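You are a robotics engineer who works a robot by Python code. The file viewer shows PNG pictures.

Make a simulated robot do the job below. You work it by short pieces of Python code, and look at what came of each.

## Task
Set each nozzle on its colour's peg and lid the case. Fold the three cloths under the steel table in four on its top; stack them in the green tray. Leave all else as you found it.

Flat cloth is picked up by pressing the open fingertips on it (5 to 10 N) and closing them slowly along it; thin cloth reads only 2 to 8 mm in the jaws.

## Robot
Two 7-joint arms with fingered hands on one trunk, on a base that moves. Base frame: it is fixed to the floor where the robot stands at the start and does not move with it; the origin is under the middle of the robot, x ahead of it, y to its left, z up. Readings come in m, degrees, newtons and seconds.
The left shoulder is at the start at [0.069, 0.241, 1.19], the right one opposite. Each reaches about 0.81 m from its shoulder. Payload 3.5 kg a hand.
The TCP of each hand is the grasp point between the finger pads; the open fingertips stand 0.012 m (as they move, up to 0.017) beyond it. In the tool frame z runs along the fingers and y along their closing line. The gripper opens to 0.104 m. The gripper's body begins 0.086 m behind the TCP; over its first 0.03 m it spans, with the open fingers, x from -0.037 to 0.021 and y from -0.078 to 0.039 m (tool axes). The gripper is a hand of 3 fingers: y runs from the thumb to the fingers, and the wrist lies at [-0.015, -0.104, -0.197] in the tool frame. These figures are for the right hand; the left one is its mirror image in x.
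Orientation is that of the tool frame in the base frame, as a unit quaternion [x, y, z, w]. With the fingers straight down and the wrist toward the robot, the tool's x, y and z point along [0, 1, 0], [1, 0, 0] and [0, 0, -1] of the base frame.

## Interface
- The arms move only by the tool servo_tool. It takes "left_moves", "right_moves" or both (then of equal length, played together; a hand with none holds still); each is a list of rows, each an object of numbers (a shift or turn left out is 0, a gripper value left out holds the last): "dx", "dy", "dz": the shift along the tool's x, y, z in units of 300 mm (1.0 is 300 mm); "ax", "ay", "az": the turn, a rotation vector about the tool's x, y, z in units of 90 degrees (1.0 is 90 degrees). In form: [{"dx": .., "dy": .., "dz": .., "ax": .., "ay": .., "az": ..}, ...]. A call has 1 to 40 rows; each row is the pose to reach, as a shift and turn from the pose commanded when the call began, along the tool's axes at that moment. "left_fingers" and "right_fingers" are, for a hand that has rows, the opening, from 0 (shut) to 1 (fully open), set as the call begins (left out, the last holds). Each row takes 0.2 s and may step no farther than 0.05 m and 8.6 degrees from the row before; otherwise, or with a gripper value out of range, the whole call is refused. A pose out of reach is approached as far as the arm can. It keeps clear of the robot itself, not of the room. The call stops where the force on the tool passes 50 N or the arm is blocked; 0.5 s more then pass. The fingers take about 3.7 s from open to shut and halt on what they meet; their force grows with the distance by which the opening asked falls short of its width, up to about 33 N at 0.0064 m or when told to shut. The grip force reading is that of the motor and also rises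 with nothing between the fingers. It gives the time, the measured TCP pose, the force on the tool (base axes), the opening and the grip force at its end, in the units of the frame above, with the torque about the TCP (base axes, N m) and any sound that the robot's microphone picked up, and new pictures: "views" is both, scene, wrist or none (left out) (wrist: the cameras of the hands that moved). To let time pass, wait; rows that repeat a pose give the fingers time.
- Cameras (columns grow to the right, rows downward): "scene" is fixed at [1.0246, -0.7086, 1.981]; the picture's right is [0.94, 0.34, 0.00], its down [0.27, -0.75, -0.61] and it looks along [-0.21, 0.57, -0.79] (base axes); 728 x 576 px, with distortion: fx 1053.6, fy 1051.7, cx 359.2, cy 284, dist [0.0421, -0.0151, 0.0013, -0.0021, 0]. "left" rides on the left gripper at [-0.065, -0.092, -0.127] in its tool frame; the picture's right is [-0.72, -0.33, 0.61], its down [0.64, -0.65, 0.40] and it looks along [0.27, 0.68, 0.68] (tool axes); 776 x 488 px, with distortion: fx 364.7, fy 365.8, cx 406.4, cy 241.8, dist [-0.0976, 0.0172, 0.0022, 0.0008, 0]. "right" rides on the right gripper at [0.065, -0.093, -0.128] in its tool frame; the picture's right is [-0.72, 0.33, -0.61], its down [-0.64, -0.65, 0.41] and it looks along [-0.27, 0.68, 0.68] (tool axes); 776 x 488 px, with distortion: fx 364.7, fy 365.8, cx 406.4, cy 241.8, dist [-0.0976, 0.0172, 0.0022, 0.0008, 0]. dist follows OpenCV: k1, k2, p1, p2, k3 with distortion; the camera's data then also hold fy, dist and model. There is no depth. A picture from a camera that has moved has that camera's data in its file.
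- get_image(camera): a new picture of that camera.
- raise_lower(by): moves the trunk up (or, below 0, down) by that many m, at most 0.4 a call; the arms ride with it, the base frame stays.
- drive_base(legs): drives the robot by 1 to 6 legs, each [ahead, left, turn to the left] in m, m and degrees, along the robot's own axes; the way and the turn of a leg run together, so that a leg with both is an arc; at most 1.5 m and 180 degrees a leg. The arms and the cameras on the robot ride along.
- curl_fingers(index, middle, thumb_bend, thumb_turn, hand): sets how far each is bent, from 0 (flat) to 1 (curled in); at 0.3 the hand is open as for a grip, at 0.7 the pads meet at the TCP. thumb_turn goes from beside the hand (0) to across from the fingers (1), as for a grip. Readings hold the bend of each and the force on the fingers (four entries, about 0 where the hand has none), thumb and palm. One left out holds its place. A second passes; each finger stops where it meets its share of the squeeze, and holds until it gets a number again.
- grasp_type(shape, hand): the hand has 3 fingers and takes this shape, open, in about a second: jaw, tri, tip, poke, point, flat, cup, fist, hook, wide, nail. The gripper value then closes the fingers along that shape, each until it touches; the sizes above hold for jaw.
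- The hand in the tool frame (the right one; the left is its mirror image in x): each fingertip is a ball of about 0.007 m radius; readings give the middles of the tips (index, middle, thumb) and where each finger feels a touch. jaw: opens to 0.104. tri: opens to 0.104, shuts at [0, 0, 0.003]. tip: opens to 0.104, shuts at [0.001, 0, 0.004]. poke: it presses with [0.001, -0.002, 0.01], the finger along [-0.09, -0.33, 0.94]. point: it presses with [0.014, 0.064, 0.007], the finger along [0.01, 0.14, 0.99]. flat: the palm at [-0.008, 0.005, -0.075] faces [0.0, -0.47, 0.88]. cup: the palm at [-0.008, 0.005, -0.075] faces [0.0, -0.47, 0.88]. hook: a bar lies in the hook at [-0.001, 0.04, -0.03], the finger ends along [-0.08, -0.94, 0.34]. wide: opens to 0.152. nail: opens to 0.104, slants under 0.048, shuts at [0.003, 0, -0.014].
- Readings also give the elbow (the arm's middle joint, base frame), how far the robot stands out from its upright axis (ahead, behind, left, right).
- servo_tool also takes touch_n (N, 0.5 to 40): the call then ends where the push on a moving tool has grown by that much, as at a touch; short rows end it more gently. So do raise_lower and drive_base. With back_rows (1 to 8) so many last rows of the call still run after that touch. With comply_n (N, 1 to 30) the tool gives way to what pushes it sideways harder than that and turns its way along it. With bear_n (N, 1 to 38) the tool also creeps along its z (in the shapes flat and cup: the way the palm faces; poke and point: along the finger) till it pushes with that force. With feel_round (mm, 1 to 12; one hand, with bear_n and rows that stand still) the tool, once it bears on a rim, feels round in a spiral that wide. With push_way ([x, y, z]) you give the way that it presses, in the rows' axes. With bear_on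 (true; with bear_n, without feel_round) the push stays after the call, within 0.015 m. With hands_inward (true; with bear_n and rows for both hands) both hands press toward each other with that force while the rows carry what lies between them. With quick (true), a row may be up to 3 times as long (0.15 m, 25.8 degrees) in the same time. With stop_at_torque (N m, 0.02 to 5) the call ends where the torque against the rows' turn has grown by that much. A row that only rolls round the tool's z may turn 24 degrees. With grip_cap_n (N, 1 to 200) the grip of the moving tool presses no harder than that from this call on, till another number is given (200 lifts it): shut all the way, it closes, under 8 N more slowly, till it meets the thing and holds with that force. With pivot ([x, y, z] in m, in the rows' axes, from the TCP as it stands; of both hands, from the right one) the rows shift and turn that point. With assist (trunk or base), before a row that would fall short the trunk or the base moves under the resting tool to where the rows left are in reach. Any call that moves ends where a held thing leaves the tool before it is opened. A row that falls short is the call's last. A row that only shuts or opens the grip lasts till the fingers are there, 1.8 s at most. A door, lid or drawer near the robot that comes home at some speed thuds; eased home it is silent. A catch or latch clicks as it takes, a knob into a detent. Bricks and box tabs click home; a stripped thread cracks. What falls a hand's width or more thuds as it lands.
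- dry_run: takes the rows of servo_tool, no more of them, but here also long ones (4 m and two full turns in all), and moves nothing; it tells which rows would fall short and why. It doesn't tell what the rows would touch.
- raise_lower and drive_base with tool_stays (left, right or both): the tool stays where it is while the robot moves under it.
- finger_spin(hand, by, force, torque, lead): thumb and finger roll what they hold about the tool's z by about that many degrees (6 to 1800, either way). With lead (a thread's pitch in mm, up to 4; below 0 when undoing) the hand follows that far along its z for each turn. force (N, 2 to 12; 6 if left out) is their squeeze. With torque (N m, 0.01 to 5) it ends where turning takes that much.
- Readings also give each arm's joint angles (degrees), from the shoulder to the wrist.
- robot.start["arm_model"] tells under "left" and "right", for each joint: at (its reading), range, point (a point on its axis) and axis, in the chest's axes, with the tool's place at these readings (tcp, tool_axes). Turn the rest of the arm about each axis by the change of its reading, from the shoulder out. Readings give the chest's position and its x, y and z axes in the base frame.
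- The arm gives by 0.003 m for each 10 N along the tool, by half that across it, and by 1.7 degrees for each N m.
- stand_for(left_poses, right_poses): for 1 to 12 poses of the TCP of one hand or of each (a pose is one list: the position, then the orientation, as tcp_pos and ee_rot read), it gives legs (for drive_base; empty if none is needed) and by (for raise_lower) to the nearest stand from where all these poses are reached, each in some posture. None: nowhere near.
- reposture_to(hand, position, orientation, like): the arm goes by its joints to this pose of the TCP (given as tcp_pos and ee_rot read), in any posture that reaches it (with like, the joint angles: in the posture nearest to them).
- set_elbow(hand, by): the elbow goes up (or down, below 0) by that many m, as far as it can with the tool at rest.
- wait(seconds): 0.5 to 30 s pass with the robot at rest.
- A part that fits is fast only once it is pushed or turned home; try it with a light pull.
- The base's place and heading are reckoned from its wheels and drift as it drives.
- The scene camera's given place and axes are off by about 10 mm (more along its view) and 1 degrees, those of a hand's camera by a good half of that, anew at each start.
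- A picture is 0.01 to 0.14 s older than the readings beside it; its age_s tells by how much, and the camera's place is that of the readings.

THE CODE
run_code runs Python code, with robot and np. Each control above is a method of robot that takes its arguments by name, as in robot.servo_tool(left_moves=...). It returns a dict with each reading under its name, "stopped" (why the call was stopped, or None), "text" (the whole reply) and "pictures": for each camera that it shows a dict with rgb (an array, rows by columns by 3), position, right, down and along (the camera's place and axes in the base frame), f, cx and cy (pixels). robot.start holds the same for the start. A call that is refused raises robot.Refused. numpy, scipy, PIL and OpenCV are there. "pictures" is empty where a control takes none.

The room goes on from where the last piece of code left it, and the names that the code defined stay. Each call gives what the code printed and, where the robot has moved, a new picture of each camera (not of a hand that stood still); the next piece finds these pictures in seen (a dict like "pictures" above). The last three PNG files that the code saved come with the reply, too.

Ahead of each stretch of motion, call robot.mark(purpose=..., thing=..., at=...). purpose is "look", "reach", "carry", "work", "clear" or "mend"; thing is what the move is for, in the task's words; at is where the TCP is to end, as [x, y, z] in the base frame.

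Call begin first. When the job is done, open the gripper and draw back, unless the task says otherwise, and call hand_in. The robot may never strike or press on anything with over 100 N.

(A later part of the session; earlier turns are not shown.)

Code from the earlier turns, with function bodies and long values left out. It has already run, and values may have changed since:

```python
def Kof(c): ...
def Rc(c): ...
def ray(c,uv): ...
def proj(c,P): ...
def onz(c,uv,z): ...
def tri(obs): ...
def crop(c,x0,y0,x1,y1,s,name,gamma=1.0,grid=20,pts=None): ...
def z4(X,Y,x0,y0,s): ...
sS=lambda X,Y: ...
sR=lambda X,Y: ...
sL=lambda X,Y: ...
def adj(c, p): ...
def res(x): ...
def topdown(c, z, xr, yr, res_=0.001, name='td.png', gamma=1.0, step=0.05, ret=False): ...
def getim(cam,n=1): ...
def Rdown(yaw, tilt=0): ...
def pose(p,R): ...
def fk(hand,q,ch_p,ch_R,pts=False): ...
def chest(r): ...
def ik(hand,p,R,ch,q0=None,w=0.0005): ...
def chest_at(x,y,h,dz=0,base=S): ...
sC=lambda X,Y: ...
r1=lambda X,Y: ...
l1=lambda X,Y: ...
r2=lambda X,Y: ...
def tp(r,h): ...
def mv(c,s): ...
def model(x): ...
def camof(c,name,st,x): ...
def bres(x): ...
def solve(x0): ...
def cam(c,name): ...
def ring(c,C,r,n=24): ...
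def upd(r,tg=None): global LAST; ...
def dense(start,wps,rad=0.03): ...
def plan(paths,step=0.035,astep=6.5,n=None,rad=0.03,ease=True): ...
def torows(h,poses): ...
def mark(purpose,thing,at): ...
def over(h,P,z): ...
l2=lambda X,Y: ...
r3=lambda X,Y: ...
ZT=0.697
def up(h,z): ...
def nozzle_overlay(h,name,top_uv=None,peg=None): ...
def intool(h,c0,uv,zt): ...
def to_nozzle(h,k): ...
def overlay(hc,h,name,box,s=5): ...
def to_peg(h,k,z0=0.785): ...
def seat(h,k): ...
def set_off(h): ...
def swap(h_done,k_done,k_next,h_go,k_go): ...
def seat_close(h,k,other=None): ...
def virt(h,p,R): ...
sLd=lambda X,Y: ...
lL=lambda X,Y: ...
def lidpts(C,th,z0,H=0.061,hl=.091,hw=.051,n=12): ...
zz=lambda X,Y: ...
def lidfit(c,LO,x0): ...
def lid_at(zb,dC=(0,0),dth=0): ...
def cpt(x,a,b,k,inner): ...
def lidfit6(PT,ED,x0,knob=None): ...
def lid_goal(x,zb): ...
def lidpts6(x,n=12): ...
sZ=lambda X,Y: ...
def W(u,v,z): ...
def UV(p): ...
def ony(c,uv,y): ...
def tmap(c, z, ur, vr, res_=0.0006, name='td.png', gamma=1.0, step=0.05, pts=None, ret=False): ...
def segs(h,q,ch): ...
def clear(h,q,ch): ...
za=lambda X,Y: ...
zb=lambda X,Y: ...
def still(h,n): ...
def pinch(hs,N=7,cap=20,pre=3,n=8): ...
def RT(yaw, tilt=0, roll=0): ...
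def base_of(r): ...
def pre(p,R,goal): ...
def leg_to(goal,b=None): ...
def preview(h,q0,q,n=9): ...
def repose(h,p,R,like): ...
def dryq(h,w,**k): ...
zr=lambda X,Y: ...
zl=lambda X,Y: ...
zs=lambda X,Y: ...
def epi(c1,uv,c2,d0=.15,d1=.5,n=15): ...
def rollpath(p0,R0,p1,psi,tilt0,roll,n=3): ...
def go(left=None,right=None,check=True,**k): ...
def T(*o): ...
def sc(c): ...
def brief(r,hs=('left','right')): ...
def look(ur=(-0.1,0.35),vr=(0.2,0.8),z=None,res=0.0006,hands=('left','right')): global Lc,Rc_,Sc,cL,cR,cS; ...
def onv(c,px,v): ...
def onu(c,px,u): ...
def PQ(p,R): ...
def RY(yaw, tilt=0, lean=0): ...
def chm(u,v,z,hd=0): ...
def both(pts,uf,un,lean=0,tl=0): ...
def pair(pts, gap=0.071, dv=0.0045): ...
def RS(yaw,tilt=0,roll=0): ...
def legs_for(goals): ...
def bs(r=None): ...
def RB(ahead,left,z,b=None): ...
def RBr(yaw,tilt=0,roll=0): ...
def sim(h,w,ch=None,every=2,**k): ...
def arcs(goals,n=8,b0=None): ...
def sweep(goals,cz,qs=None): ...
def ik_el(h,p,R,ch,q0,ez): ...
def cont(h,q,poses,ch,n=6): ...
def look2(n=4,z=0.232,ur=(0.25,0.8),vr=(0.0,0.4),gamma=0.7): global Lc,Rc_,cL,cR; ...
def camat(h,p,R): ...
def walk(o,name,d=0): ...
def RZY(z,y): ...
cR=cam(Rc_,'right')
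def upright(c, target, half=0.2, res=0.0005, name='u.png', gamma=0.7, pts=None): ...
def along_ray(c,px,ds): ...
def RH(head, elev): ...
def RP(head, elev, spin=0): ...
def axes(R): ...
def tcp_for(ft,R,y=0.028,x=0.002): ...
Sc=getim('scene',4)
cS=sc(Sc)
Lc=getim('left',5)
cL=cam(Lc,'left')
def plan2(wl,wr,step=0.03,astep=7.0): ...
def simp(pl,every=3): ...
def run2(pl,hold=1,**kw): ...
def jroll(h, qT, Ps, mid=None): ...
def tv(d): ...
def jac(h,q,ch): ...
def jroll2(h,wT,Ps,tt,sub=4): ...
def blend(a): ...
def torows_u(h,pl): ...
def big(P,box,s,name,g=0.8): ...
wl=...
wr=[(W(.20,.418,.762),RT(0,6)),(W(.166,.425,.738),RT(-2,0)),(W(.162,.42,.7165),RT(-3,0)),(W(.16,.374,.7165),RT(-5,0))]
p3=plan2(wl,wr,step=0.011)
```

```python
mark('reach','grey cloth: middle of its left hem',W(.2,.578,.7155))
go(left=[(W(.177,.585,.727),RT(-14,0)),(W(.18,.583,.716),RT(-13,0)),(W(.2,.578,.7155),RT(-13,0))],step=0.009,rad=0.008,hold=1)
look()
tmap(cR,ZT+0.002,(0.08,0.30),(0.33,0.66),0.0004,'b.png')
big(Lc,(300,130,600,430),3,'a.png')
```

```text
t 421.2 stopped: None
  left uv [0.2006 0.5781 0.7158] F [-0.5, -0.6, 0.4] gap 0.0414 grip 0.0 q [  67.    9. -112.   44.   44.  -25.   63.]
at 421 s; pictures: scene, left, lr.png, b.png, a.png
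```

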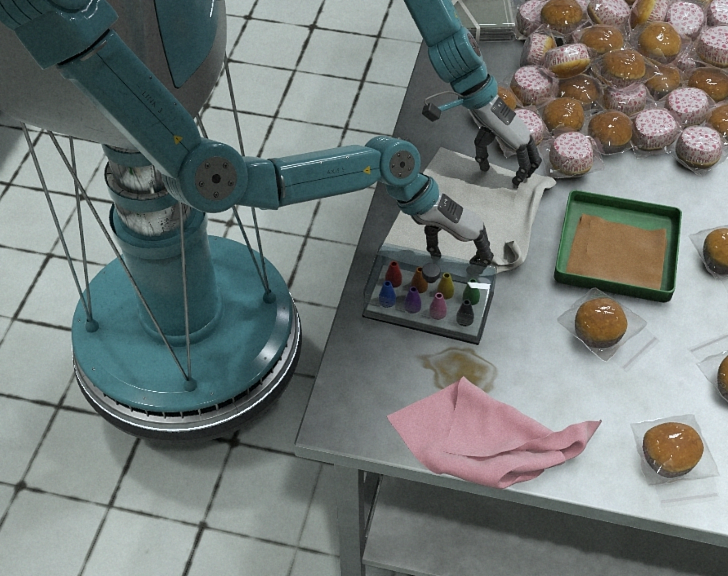

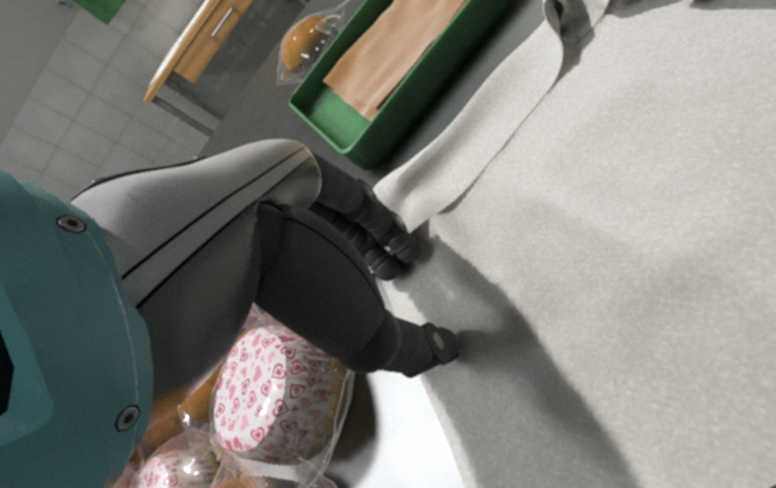

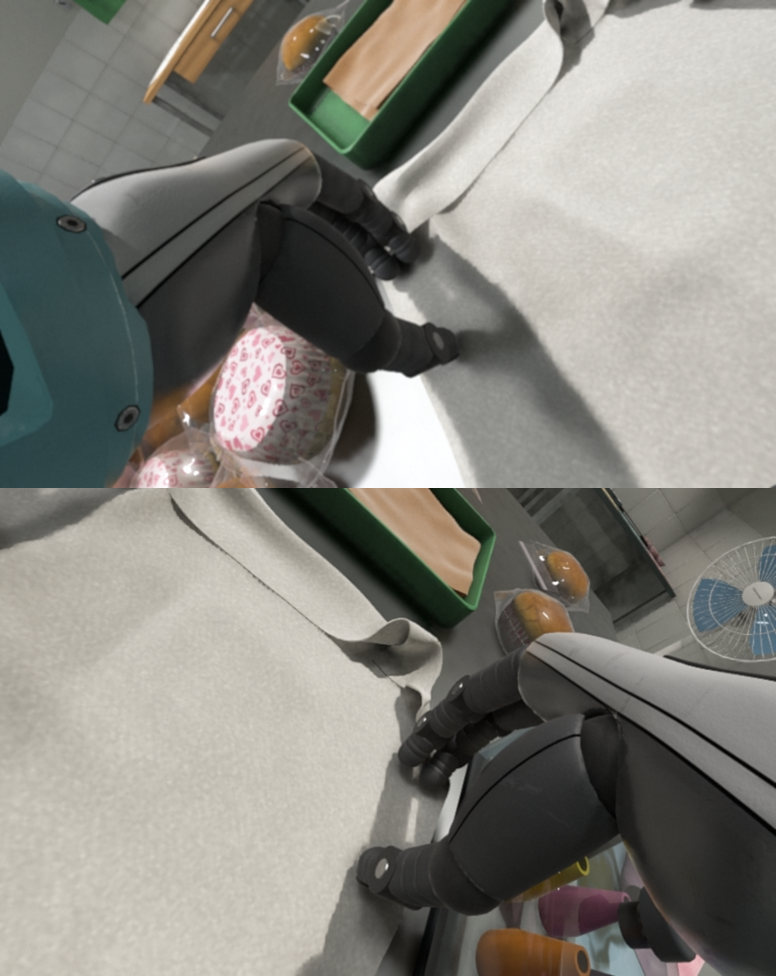

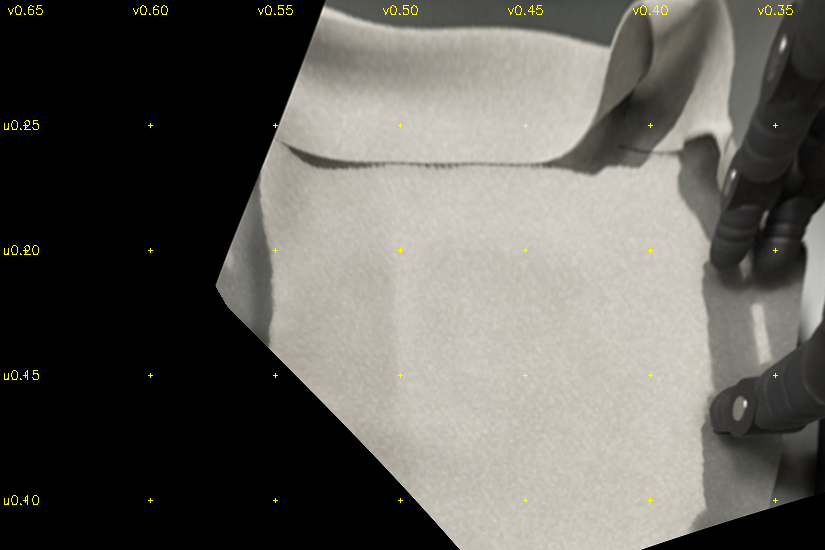

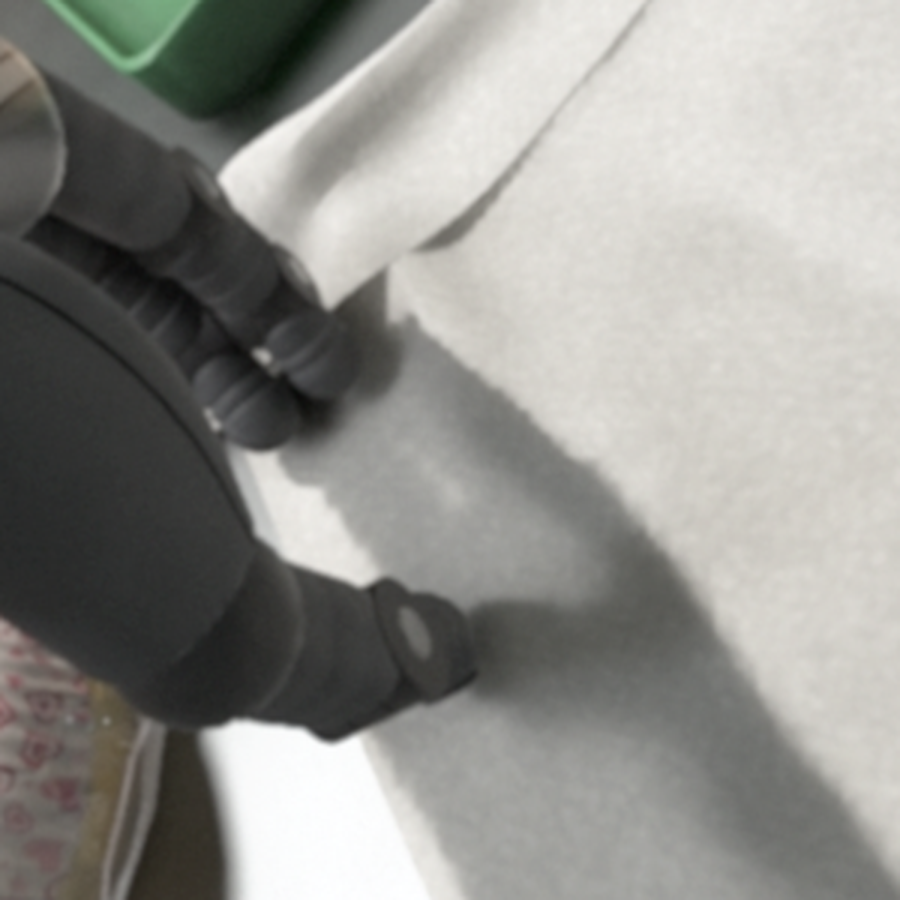

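```python
mark('work','grey cloth: pinch its middle line',W(.2,.578,.712))
go(left=[W(.2,.578,.7115)],right=[W(.159,.369,.7115)],n=2,ease=False)
r=pinch(('left','right'),n=10)
go(left=[up('left',.74)],right=[up('right',.74)],step=0.009)
look()
```

```text
t 422.3 stopped: None
  left uv [0.2005 0.5777 0.7125] F [-0.3, 0.1, 2.3] gap 0.0414 grip 0.1 q [  67.    8. -112.   42.   44.  -24.   62.]
  right uv [0.16   0.3681 0.7128] F [-0.1, 0.4, 2.8] gap 0.0433 grip 0.0 q [ 39.  10. -54.  62.   1. -53.  59.]
t 423.5 stopped: None
  left uv [0.2011 0.5774 0.7124] F [-0.3, -0.5, 7.0] gap 0.0429 grip 0.0 q [  67.    8. -112.   42.   45.  -24.   62.]
  right uv [0.1602 0.3684 0.7127] F [-0.7, 0.1, 6.4] gap 0.0441 grip 0.0 q [ 39.  10. -54.  61.   1. -53.  59.]
t 428.1 stopped: None
  left uv [0.201  0.5777 0.7137] F [-0.4, -0.1, 5.8] gap 0.0 grip 20.1 q [  67.    8. -112.   42.   45.  -24.   62.]
  right uv [0.1603 0.3695 0.7127] F [-0.4, 0.5, 9.0] gap 0.0 grip 19.5 q [ 39.  10. -54.  61.   1. -53.  58.]
[[-0.0068, 0.0041, 0.0031], [0.0067, 0.003, 0.005], [0.0006, -0.01, 0.0037]]
[[0.0061, 0.002, 0.0042], [-0.0104, 0.0029, 0.0036], [-0.0033, -0.0091, 0.0029]]
t 429.7 stopped: None
  left uv [0.2003 0.5778 0.7371] F [-0.1, -1.4, 0.0] gap 0.0 grip 20.0 q [  70.   12. -110.   52.   42.  -29.   65.]
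  right uv [0.1598 0.3682 0.7355] F [-0.2, 0.2, -0.7] gap 0.0 grip 19.9 q [ 39.  12. -53.  68.   2. -58.  57.]
at 430 s; pictures: scene, right, left, td.png, lr.png
```

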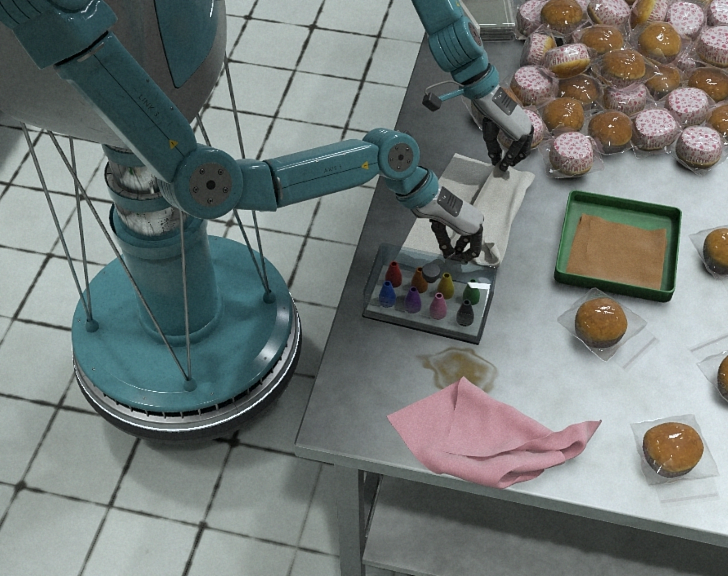

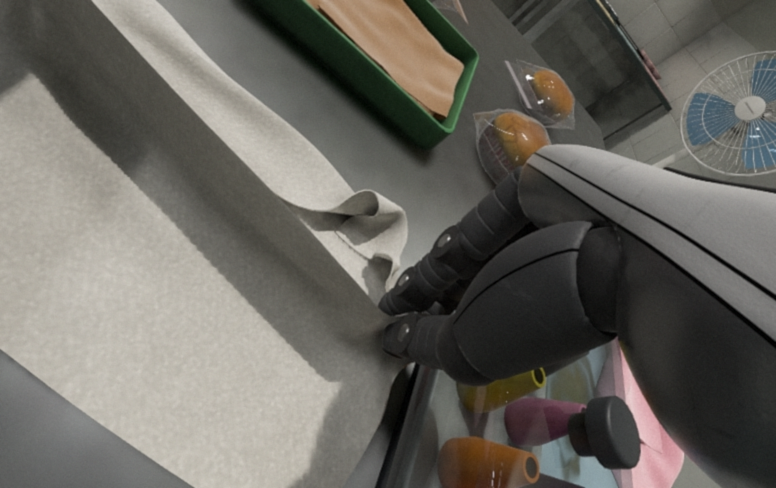

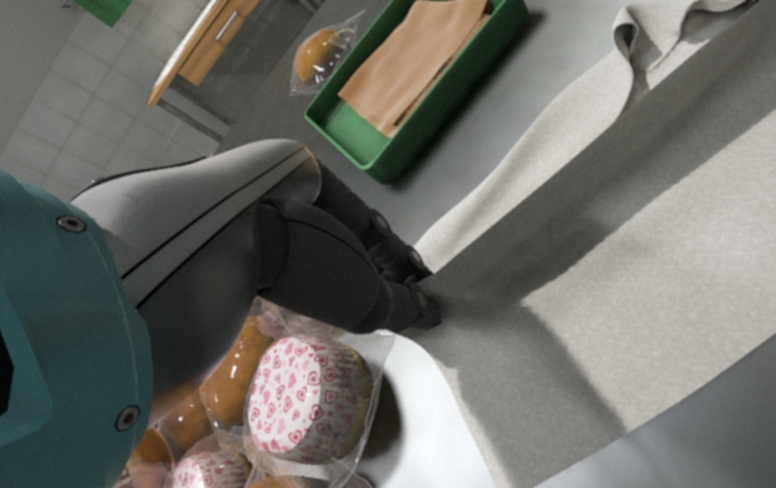

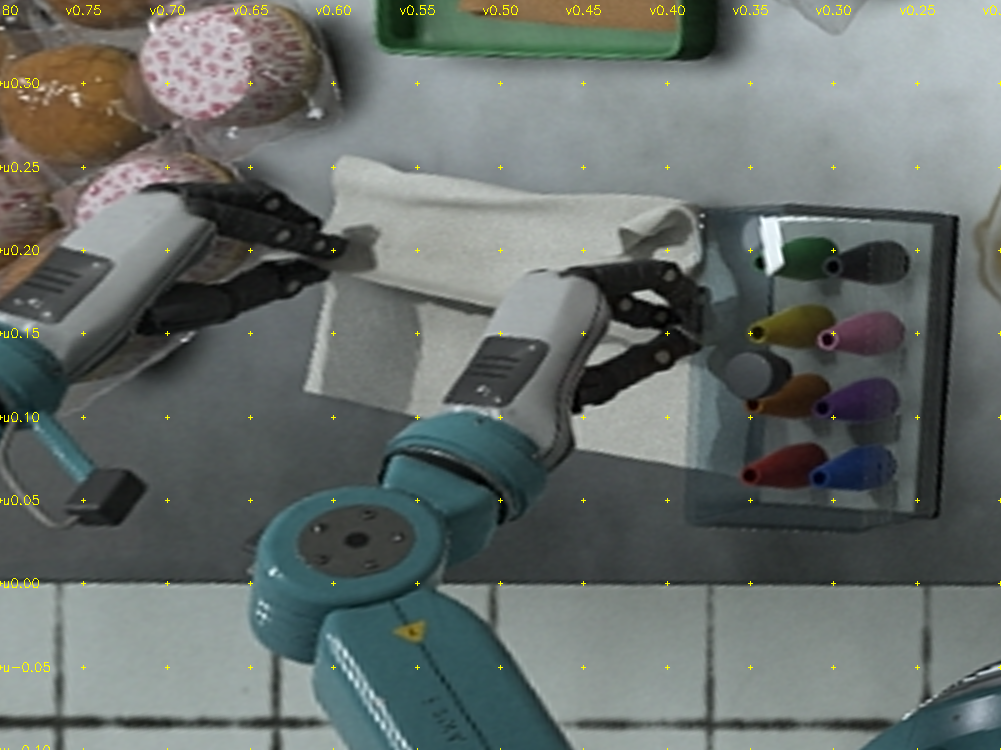

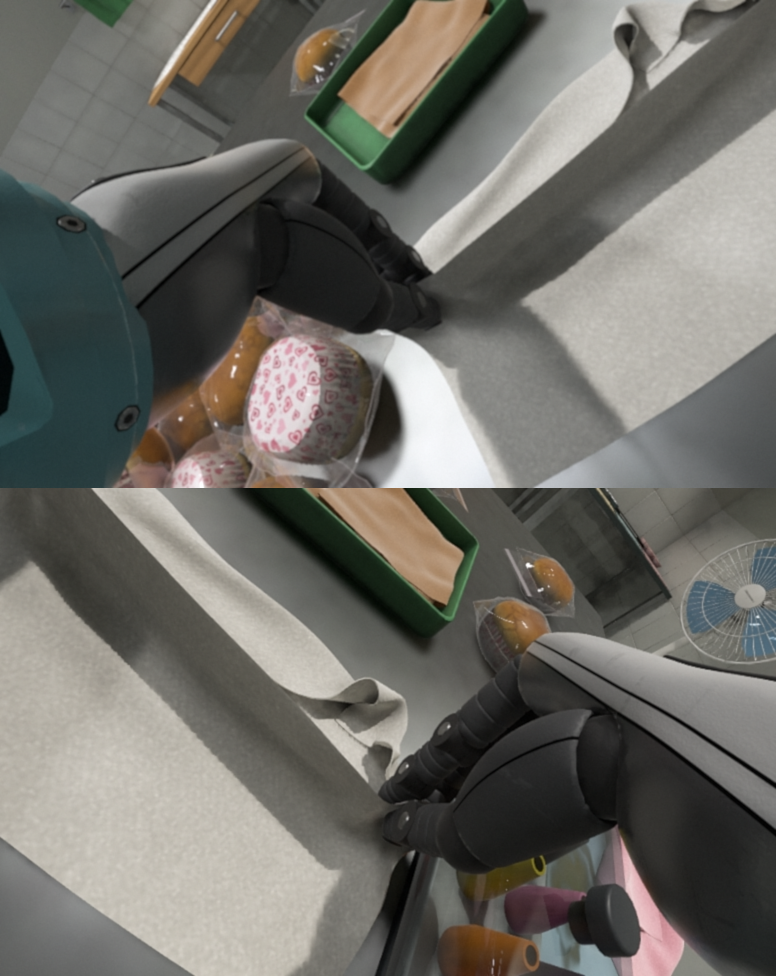

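```python
wl=[(W(.185,.588,.79),RT(-11,0)),(W(.14,.596,.86),RT(-7,0)),(W(.06,.598,.875),RT(-3,0)),(W(-.03,.598,.85),RT(-2,0))]
wr=[(W(.155,.378,.79),RT(-5,0)),(W(.125,.3845,.86),RT(-3,0)),(W(.056,.386,.875),RT(0,0)),(W(-.03,.386,.85),RT(2,0))]
p4=plan2(wl,wr,step=0.022);simp(p4,6)
mark('work','grey cloth: first fold',W(-.03,.386,.85))
r=run2(p4,hold=2)
look()
big(Sc,(290,80,490,290),5,'c.png')
```

```text
l 0 [  71   14 -110   56   41  -31   66] [-0.08  0.77  1.1 ] 0.0 (0.077, 'hand0')
l 6 [  82   30 -106   92   36  -53   79] [-0.08  0.84  1.16] 0.0 (0.18, 'hand0')
l 12 [  80   38 -107  120   26  -73   95] [-0.1   0.88  1.16] 0.0 (0.202, 'hand0')
l 17 [  73   38 -112  130   16  -83  104] [-0.11  0.88  1.13] 0.0 (0.182, 'hand0')
r 0 [ 39  12 -53  70   3 -60  57] [-0.16  0.19  1.  ] 0.0 (0.073, 'hand0')
r 6 [ 41  17 -51  95   8 -82  54] [-0.15  0.17  1.01] 0.0 (0.18, 'hand0')
r 12 [ 33  23 -54 118   5 -93  57] [-0.19  0.14  0.99] 0.0 (0.202, 'hand0')
r 17 [ 24  28 -59 127  -3 -93  62] [-0.24  0.12  0.98] 0.0 (0.182, 'hand0')
sep [0.213, 0.213, 0.212, 0.212, 0.212, 0.212, 0.212, 0.212, 0.212, 0.212, 0.212, 0.212, 0.212, 0.212, 0.212, 0.212, 0.212, 0.212]
every row is in reach
t 433.7 stopped: None
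  left uv [-0.0308  0.5987  0.8474] F [0.4, 0.2, 0.3] gap 0.0 grip 20.1 q [  73.   38. -112.  129.   16.  -83.  104.]
  right uv [-0.0302  0.3864  0.8504] F [-0.3, -0.1, 0.2] gap 0.0 grip 20.3 q [ 24.  28. -60. 127.  -3. -94.  62.]
at 435 s; pictures: scene, right, left, td.png, lr.png, c.png
```

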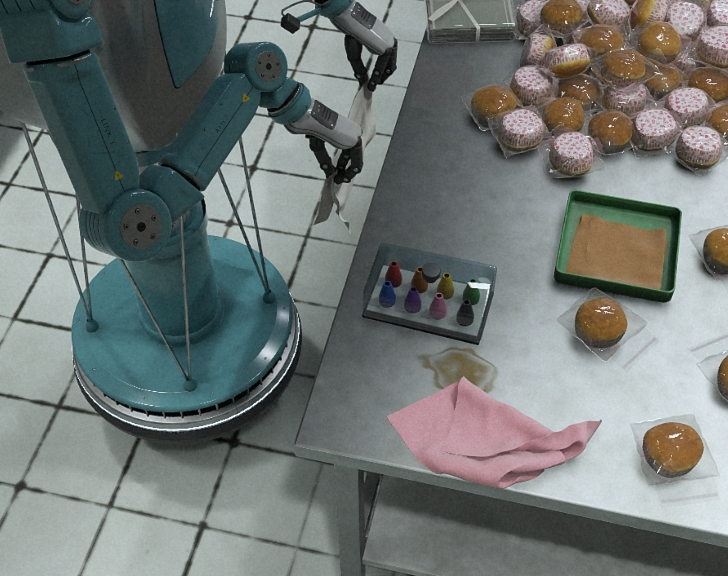

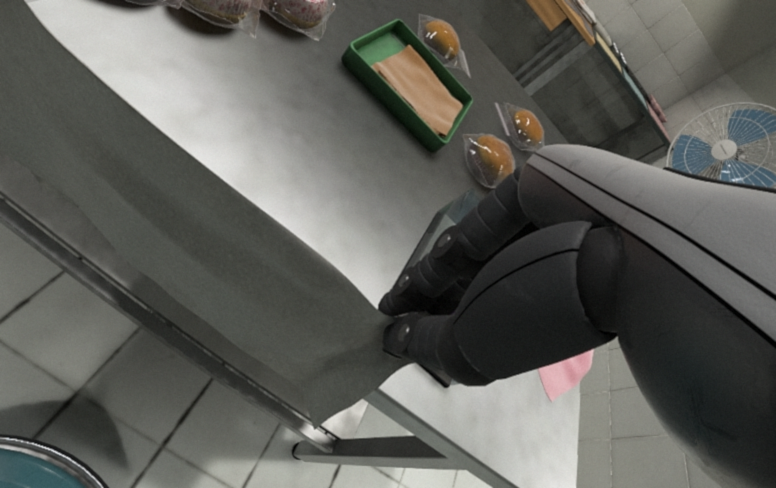

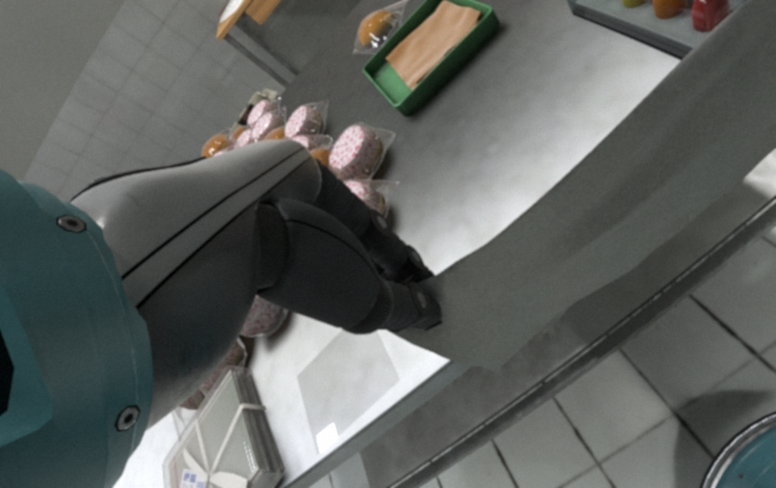

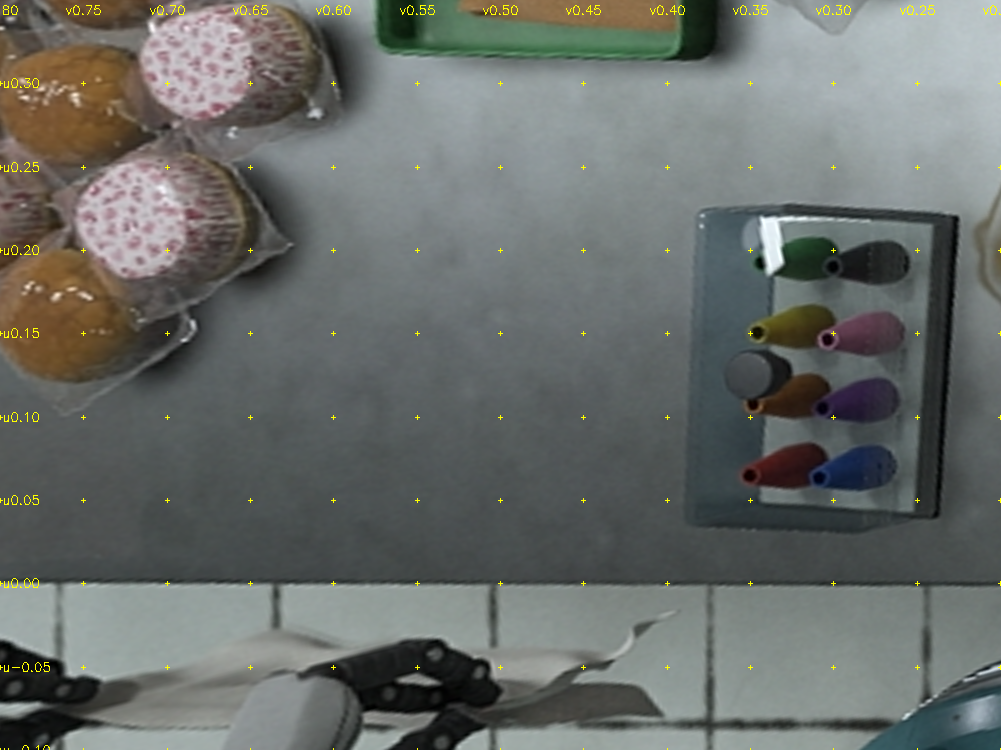

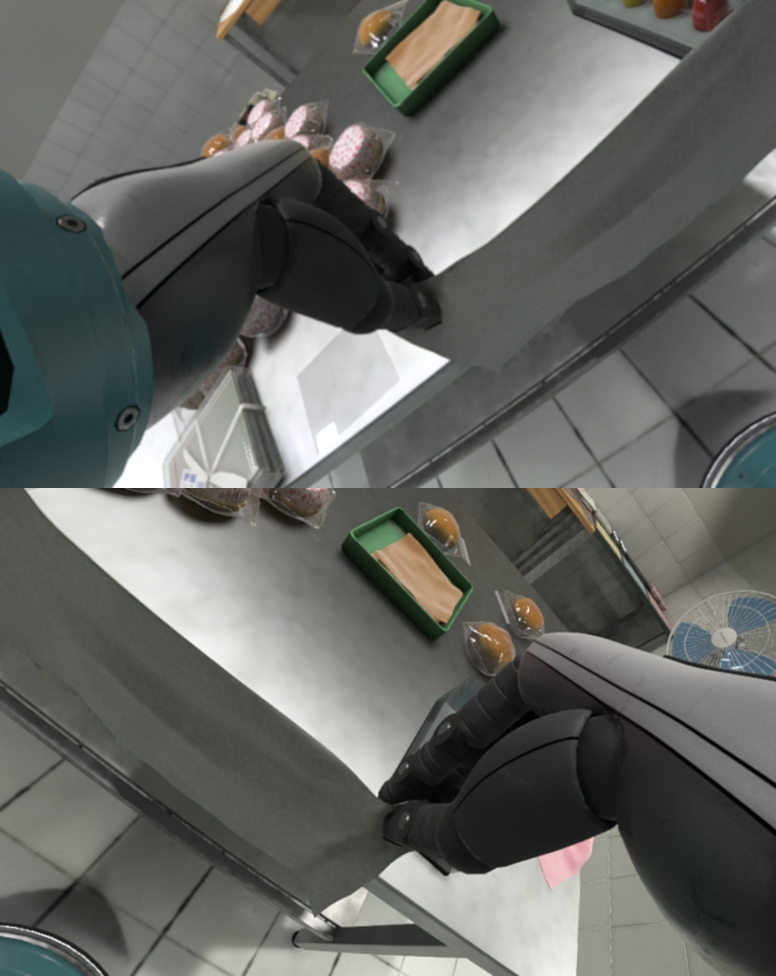

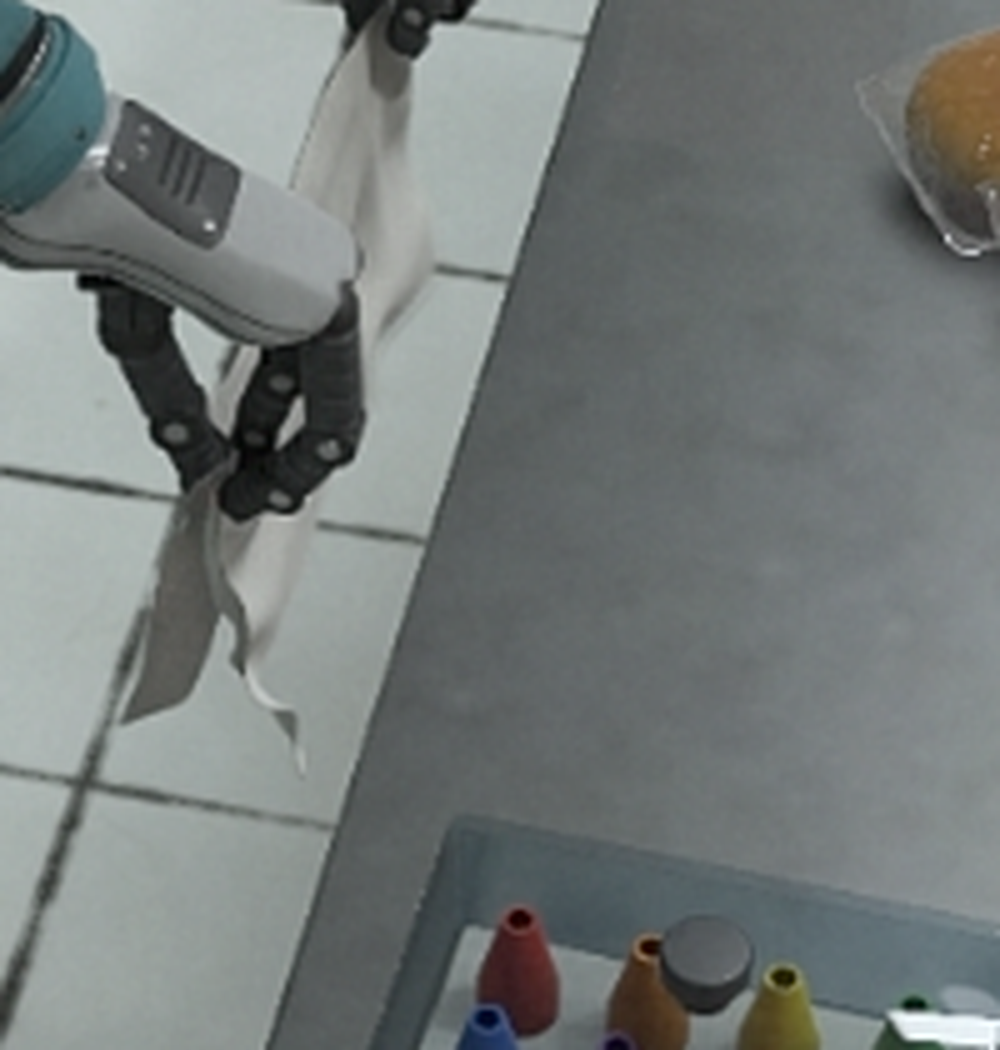

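```python
def two(pts,vl,vr): return [(W(u,vl,z),RT(0,t)) for u,z,t in pts],[(W(u,vr,z),RT(0,t)) for u,z,t in pts]
wl,wr=two([(-.038,.81,0),(-.03,.765,0),(.015,.738,-3),(.08,.728,-8),(.165,.724,-10)],.599,.3855)
p5=plan2(wl,wr,step=0.016);simp(p5,6)
mark('work','grey cloth: first fold, lay it on the top',W(.165,.3855,.724))
r=run2(p5,hold=1)
look()
tmap(cR,ZT+0.004,(0.0,0.22),(0.33,0.66),0.0004,'b.png')
```

```text
l 0 [  73   38 -113  129   14  -83  105] [-0.11  0.88  1.13] 0.0 (0.175, 'hand0')
l 6 [  64   34 -116  114    7  -75  109] [-0.12  0.86  1.09] 0.0 (0.095, 'hand0')
l 12 [  68   28 -113   92   22  -57   99] [-0.1   0.83  1.1 ] 0.0 (0.06, 'hand0')
l 18 [  71   18 -112   66   43  -44   80] [-0.08  0.78  1.1 ] 0.0 (0.053, 'hand0')
l 21 [  70   13 -111   54   52  -40   69] [-0.08  0.76  1.1 ] 0.0 (0.053, 'hand0')
r 0 [ 23  28 -60 127  -4 -93  63] [-0.24  0.12  0.98] 0.0 (0.175, 'hand0')
r 6 [ 20  27 -63 112  -9 -79  68] [-0.26  0.12  0.97] 0.0 (0.095, 'hand0')
r 12 [ 30  20 -59  90   4 -70  60] [-0.2   0.15  0.98] 0.0 (0.06, 'hand0')
r 18 [ 42  11 -57  64  15 -61  49] [-0.15  0.2   1.01] 0.0 (0.053, 'hand0')
r 21 [ 47   7 -56  52  19 -56  45] [-0.13  0.22  1.02] 0.0 (0.053, 'hand0')
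sep [0.212, 0.213, 0.213, 0.214, 0.214, 0.214, 0.213, 0.213, 0.213, 0.214, 0.214, 0.214, 0.214, 0.213, 0.214, 0.213, 0.214, 0.214, 0.214, 0.214, 0.214, 0.214]
every row is in reach
t 439.5 stopped: None
  left uv [0.1646 0.5988 0.7207] F [-0.6, -1.2, 0.3] gap 0.0 grip 20.0 q [  70.   13. -111.   54.   51.  -39.   70.]
  right uv [0.1645 0.3855 0.7238] F [-0.2, 0.2, 0.5] gap 0.0 grip 20.5 q [ 46.   6. -55.  53.  17. -57.  44.]
at 440 s; pictures: scene, right, left, td.png, lr.png, b.png
```

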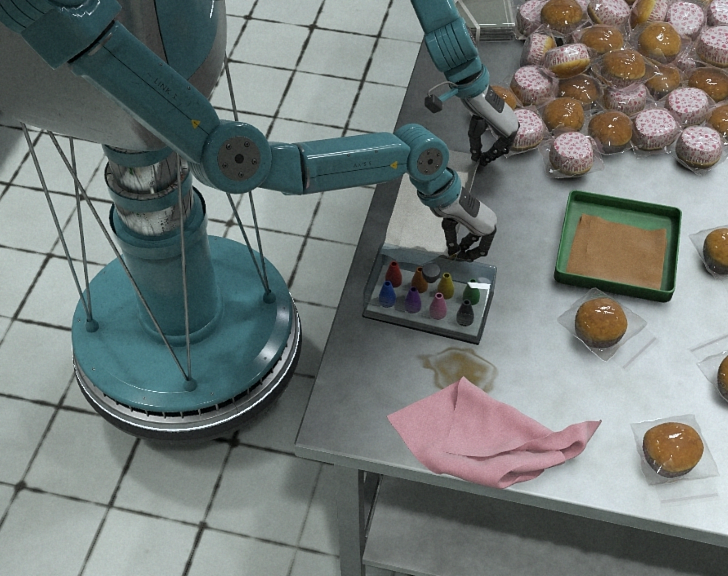

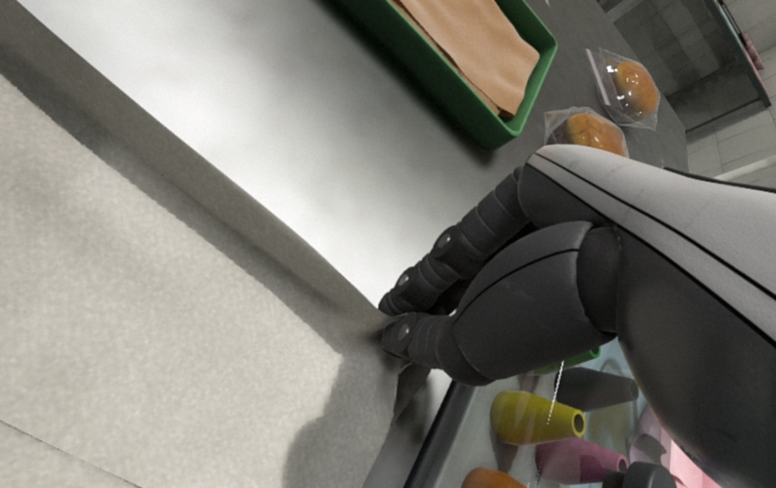

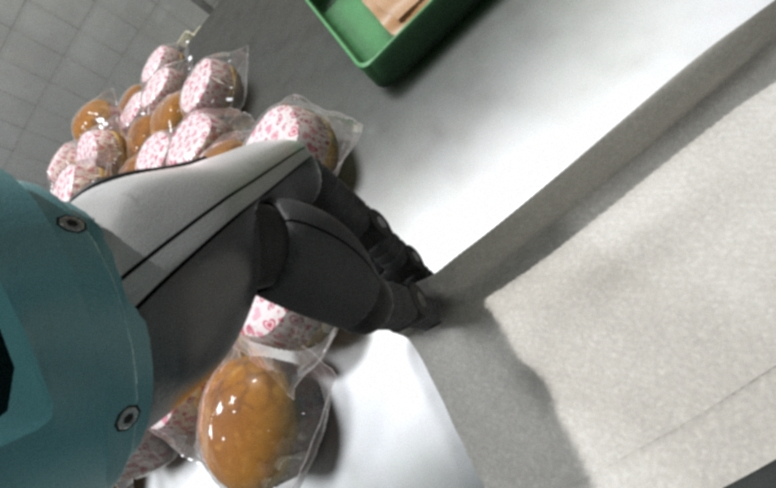

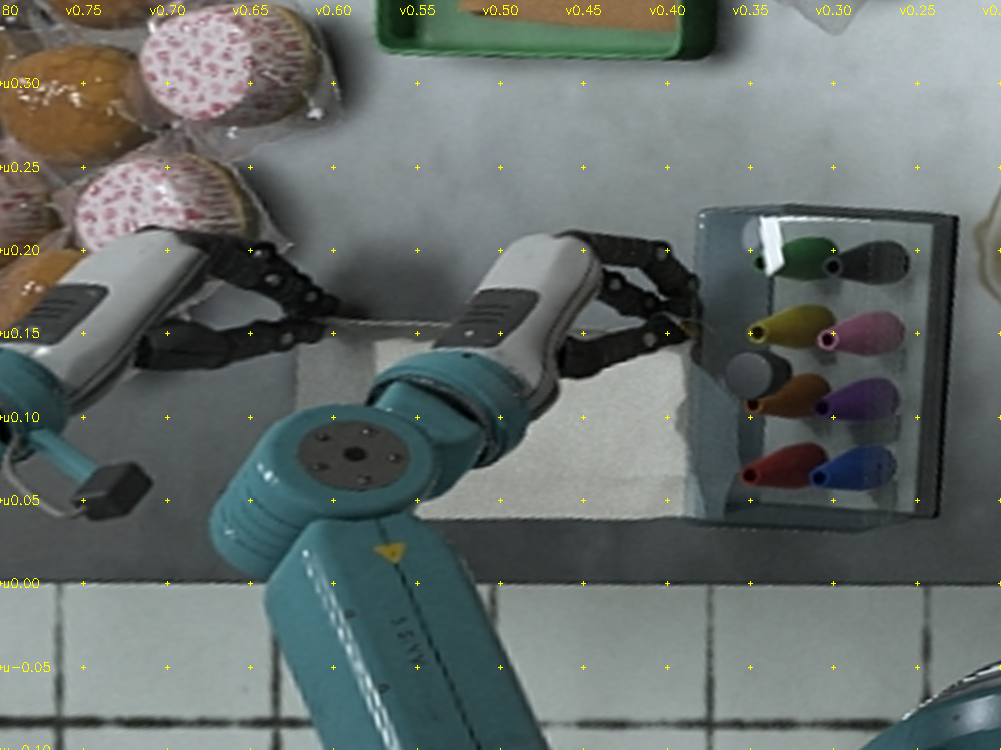

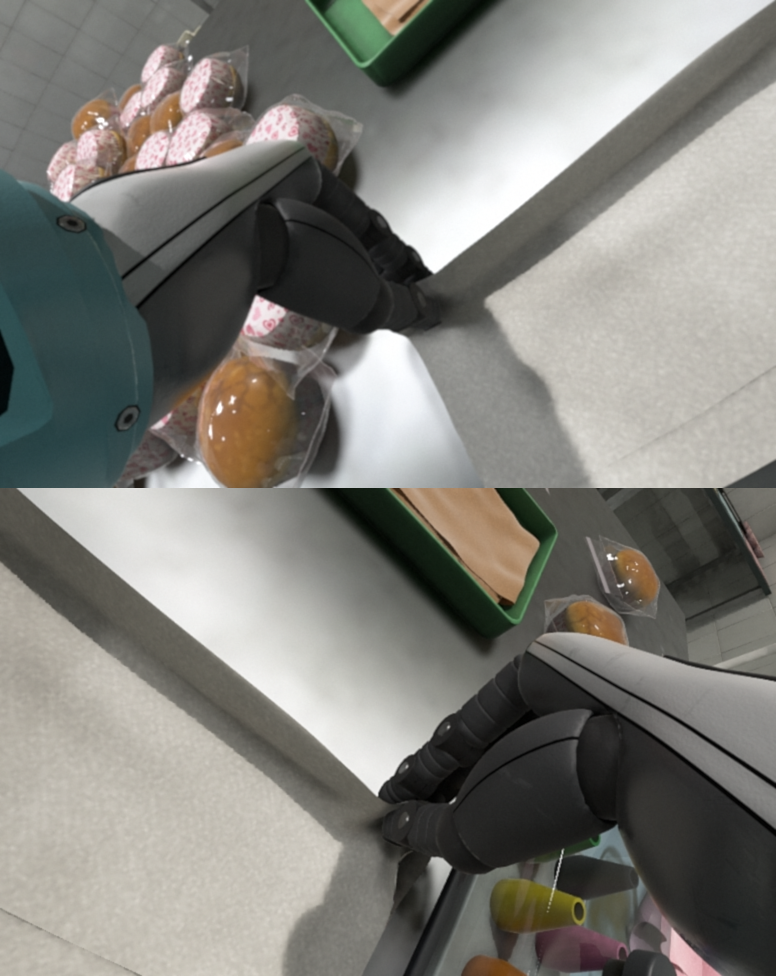

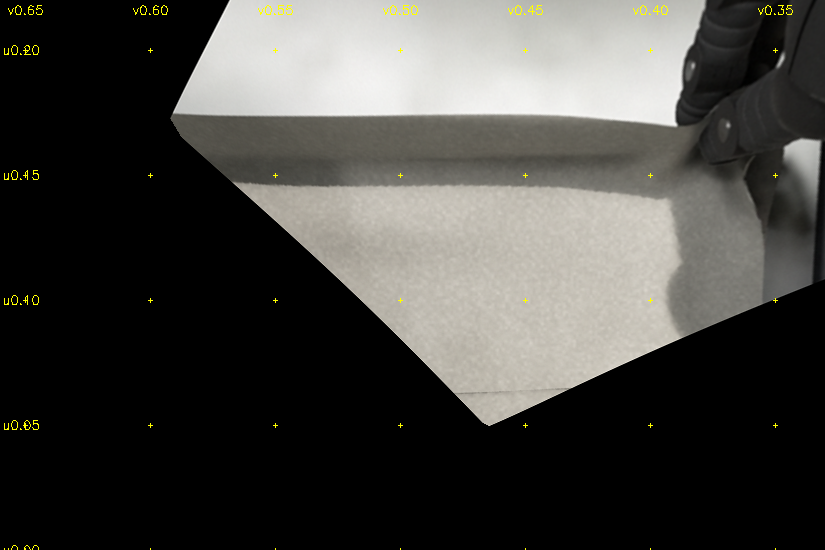

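```python
mark('clear','grey cloth: let go of the first fold',W(.175,.40,.775))
wl=[(W(.172,.598,.724),RT(0,-10)),(W(.186,.596,.727),RT(0,-8)),(W(.186,.594,.745),RT(-3,-5)),(W(.18,.59,.78),RT(-10,0))]
wr=[(W(.172,.386,.724),RT(0,-10)),(W(.186,.388,.727),RT(0,-8)),(W(.186,.39,.745),RT(3,-5)),(W(.17,.396,.78),RT(10,0))]
go(left=wl,right=wr,lf=0.45,rf=0.45,n=11,rad=0.008)
look()
tmap(cR,ZT+0.004,(0.0,0.22),(0.33,0.66),0.0004,'b.png');tmap(cL,ZT+0.004,(0.0,0.22),(0.33,0.66),0.0004,'a.png')
```

```text
t 442.2 stopped: None
  left uv [0.1792 0.5905 0.777 ] F [0.2, -0.6, -0.3] gap 0.0467 grip 0.0 q [  76.   21. -112.   71.   36.  -38.   78.]
  right uv [0.1702 0.3958 0.7796] F [-0.1, -0.1, -0.3] gap 0.0452 grip 0.0 q [ 45.  15. -58.  73.  15. -57.  44.]
at 442 s; pictures: scene, right, left, lr.png, b.png, a.png
```

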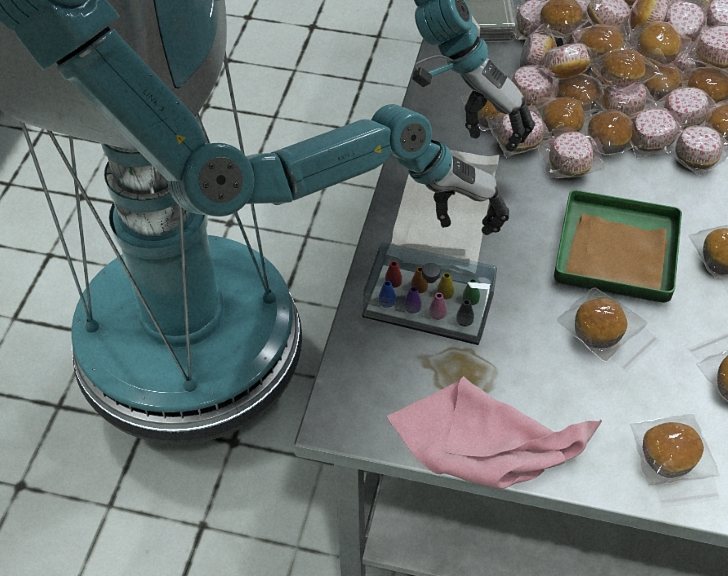

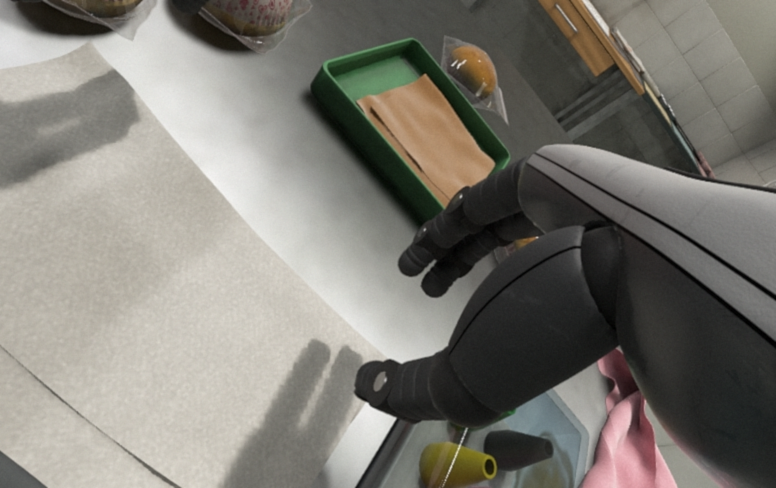

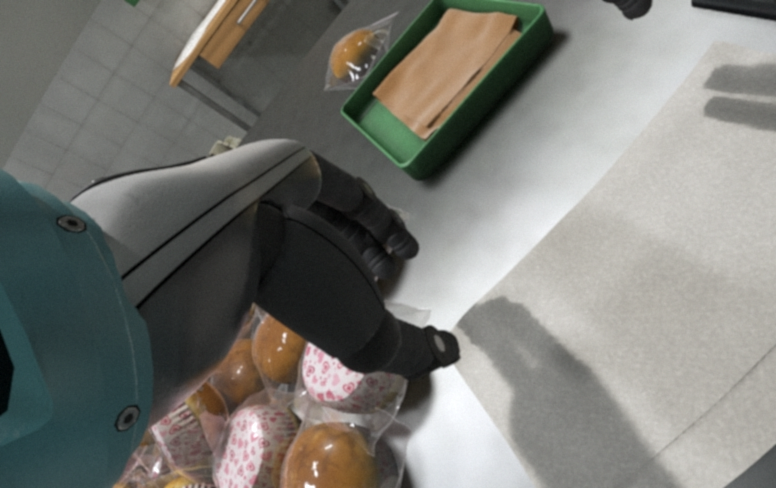

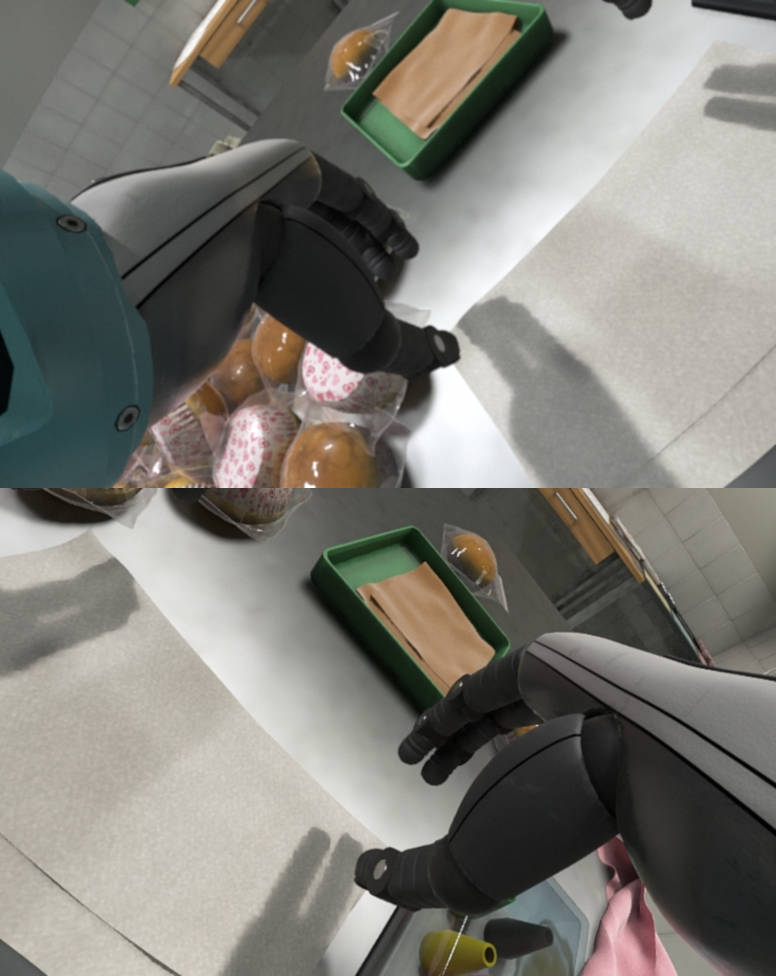

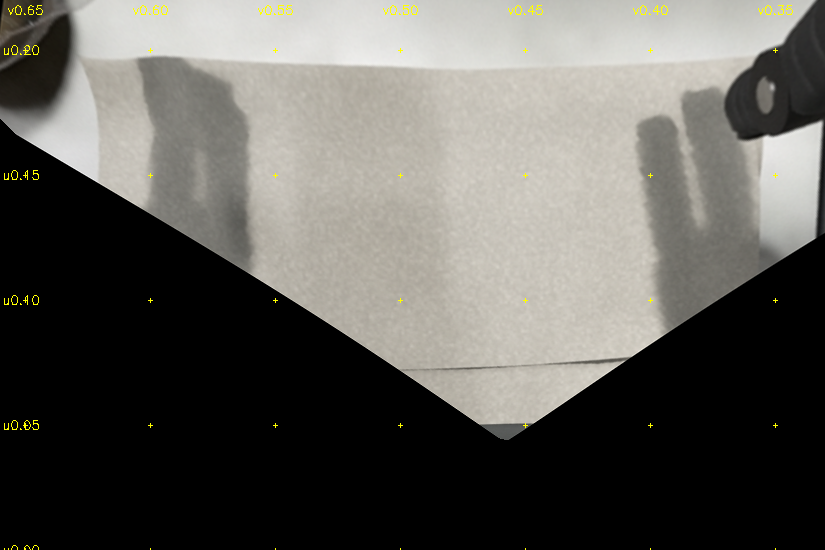

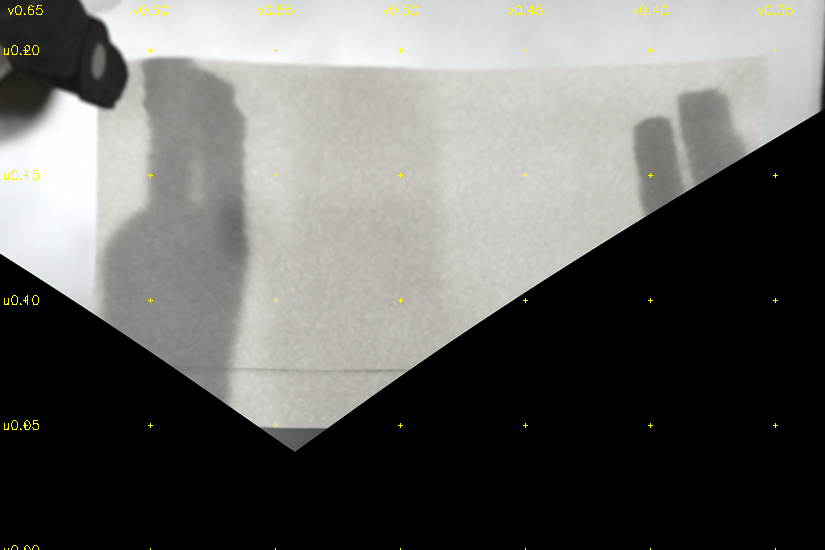

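```python
mark('reach','grey cloth: second fold',W(.168,.4885,.716))
lg=legs_for([(-0.255,0.42,0)]);print(lg)
r=robot.drive_base(legs=lg,tool_stays='both');upd(r);brief(r);print(bs())
r=robot.raise_lower(by=-0.08,tool_stays='both');upd(r);brief(r);print(bs(),r['chest position'])
```

```text
[[0.14019818328274677, -0.05498155025455438, -0.6999999999999886]]
t 446.1 stopped: None
  left uv [0.1803 0.5894 0.7767] F [0.4, -0.4, -0.2] gap 0.0467 grip 0.0 q [  70.   44. -113.  109.   12.  -54.   93.]
  right uv [0.1698 0.3944 0.7796] F [0.4, -0.6, 0.2] gap 0.0452 grip 0.1 q [ 30.  16. -64. 100.  -1. -74.  57.]
(-0.258, 0.423, -0.6)
t 447.9 stopped: None
  left uv [0.1806 0.5897 0.7777] F [0.2, -0.1, 0.2] gap 0.0467 grip 0.1 q [  82.   51. -111.  126.   19.  -64.   89.]
  right uv [0.1701 0.3945 0.7808] F [-0.4, -0.4, 0.0] gap 0.0452 grip 0.1 q [ 36.  17. -61. 116.   1. -91.  54.]
(-0.257, 0.423, -0.6) [0.4295, 0.3344, 1.1597]
at 448 s; pictures: scene
```

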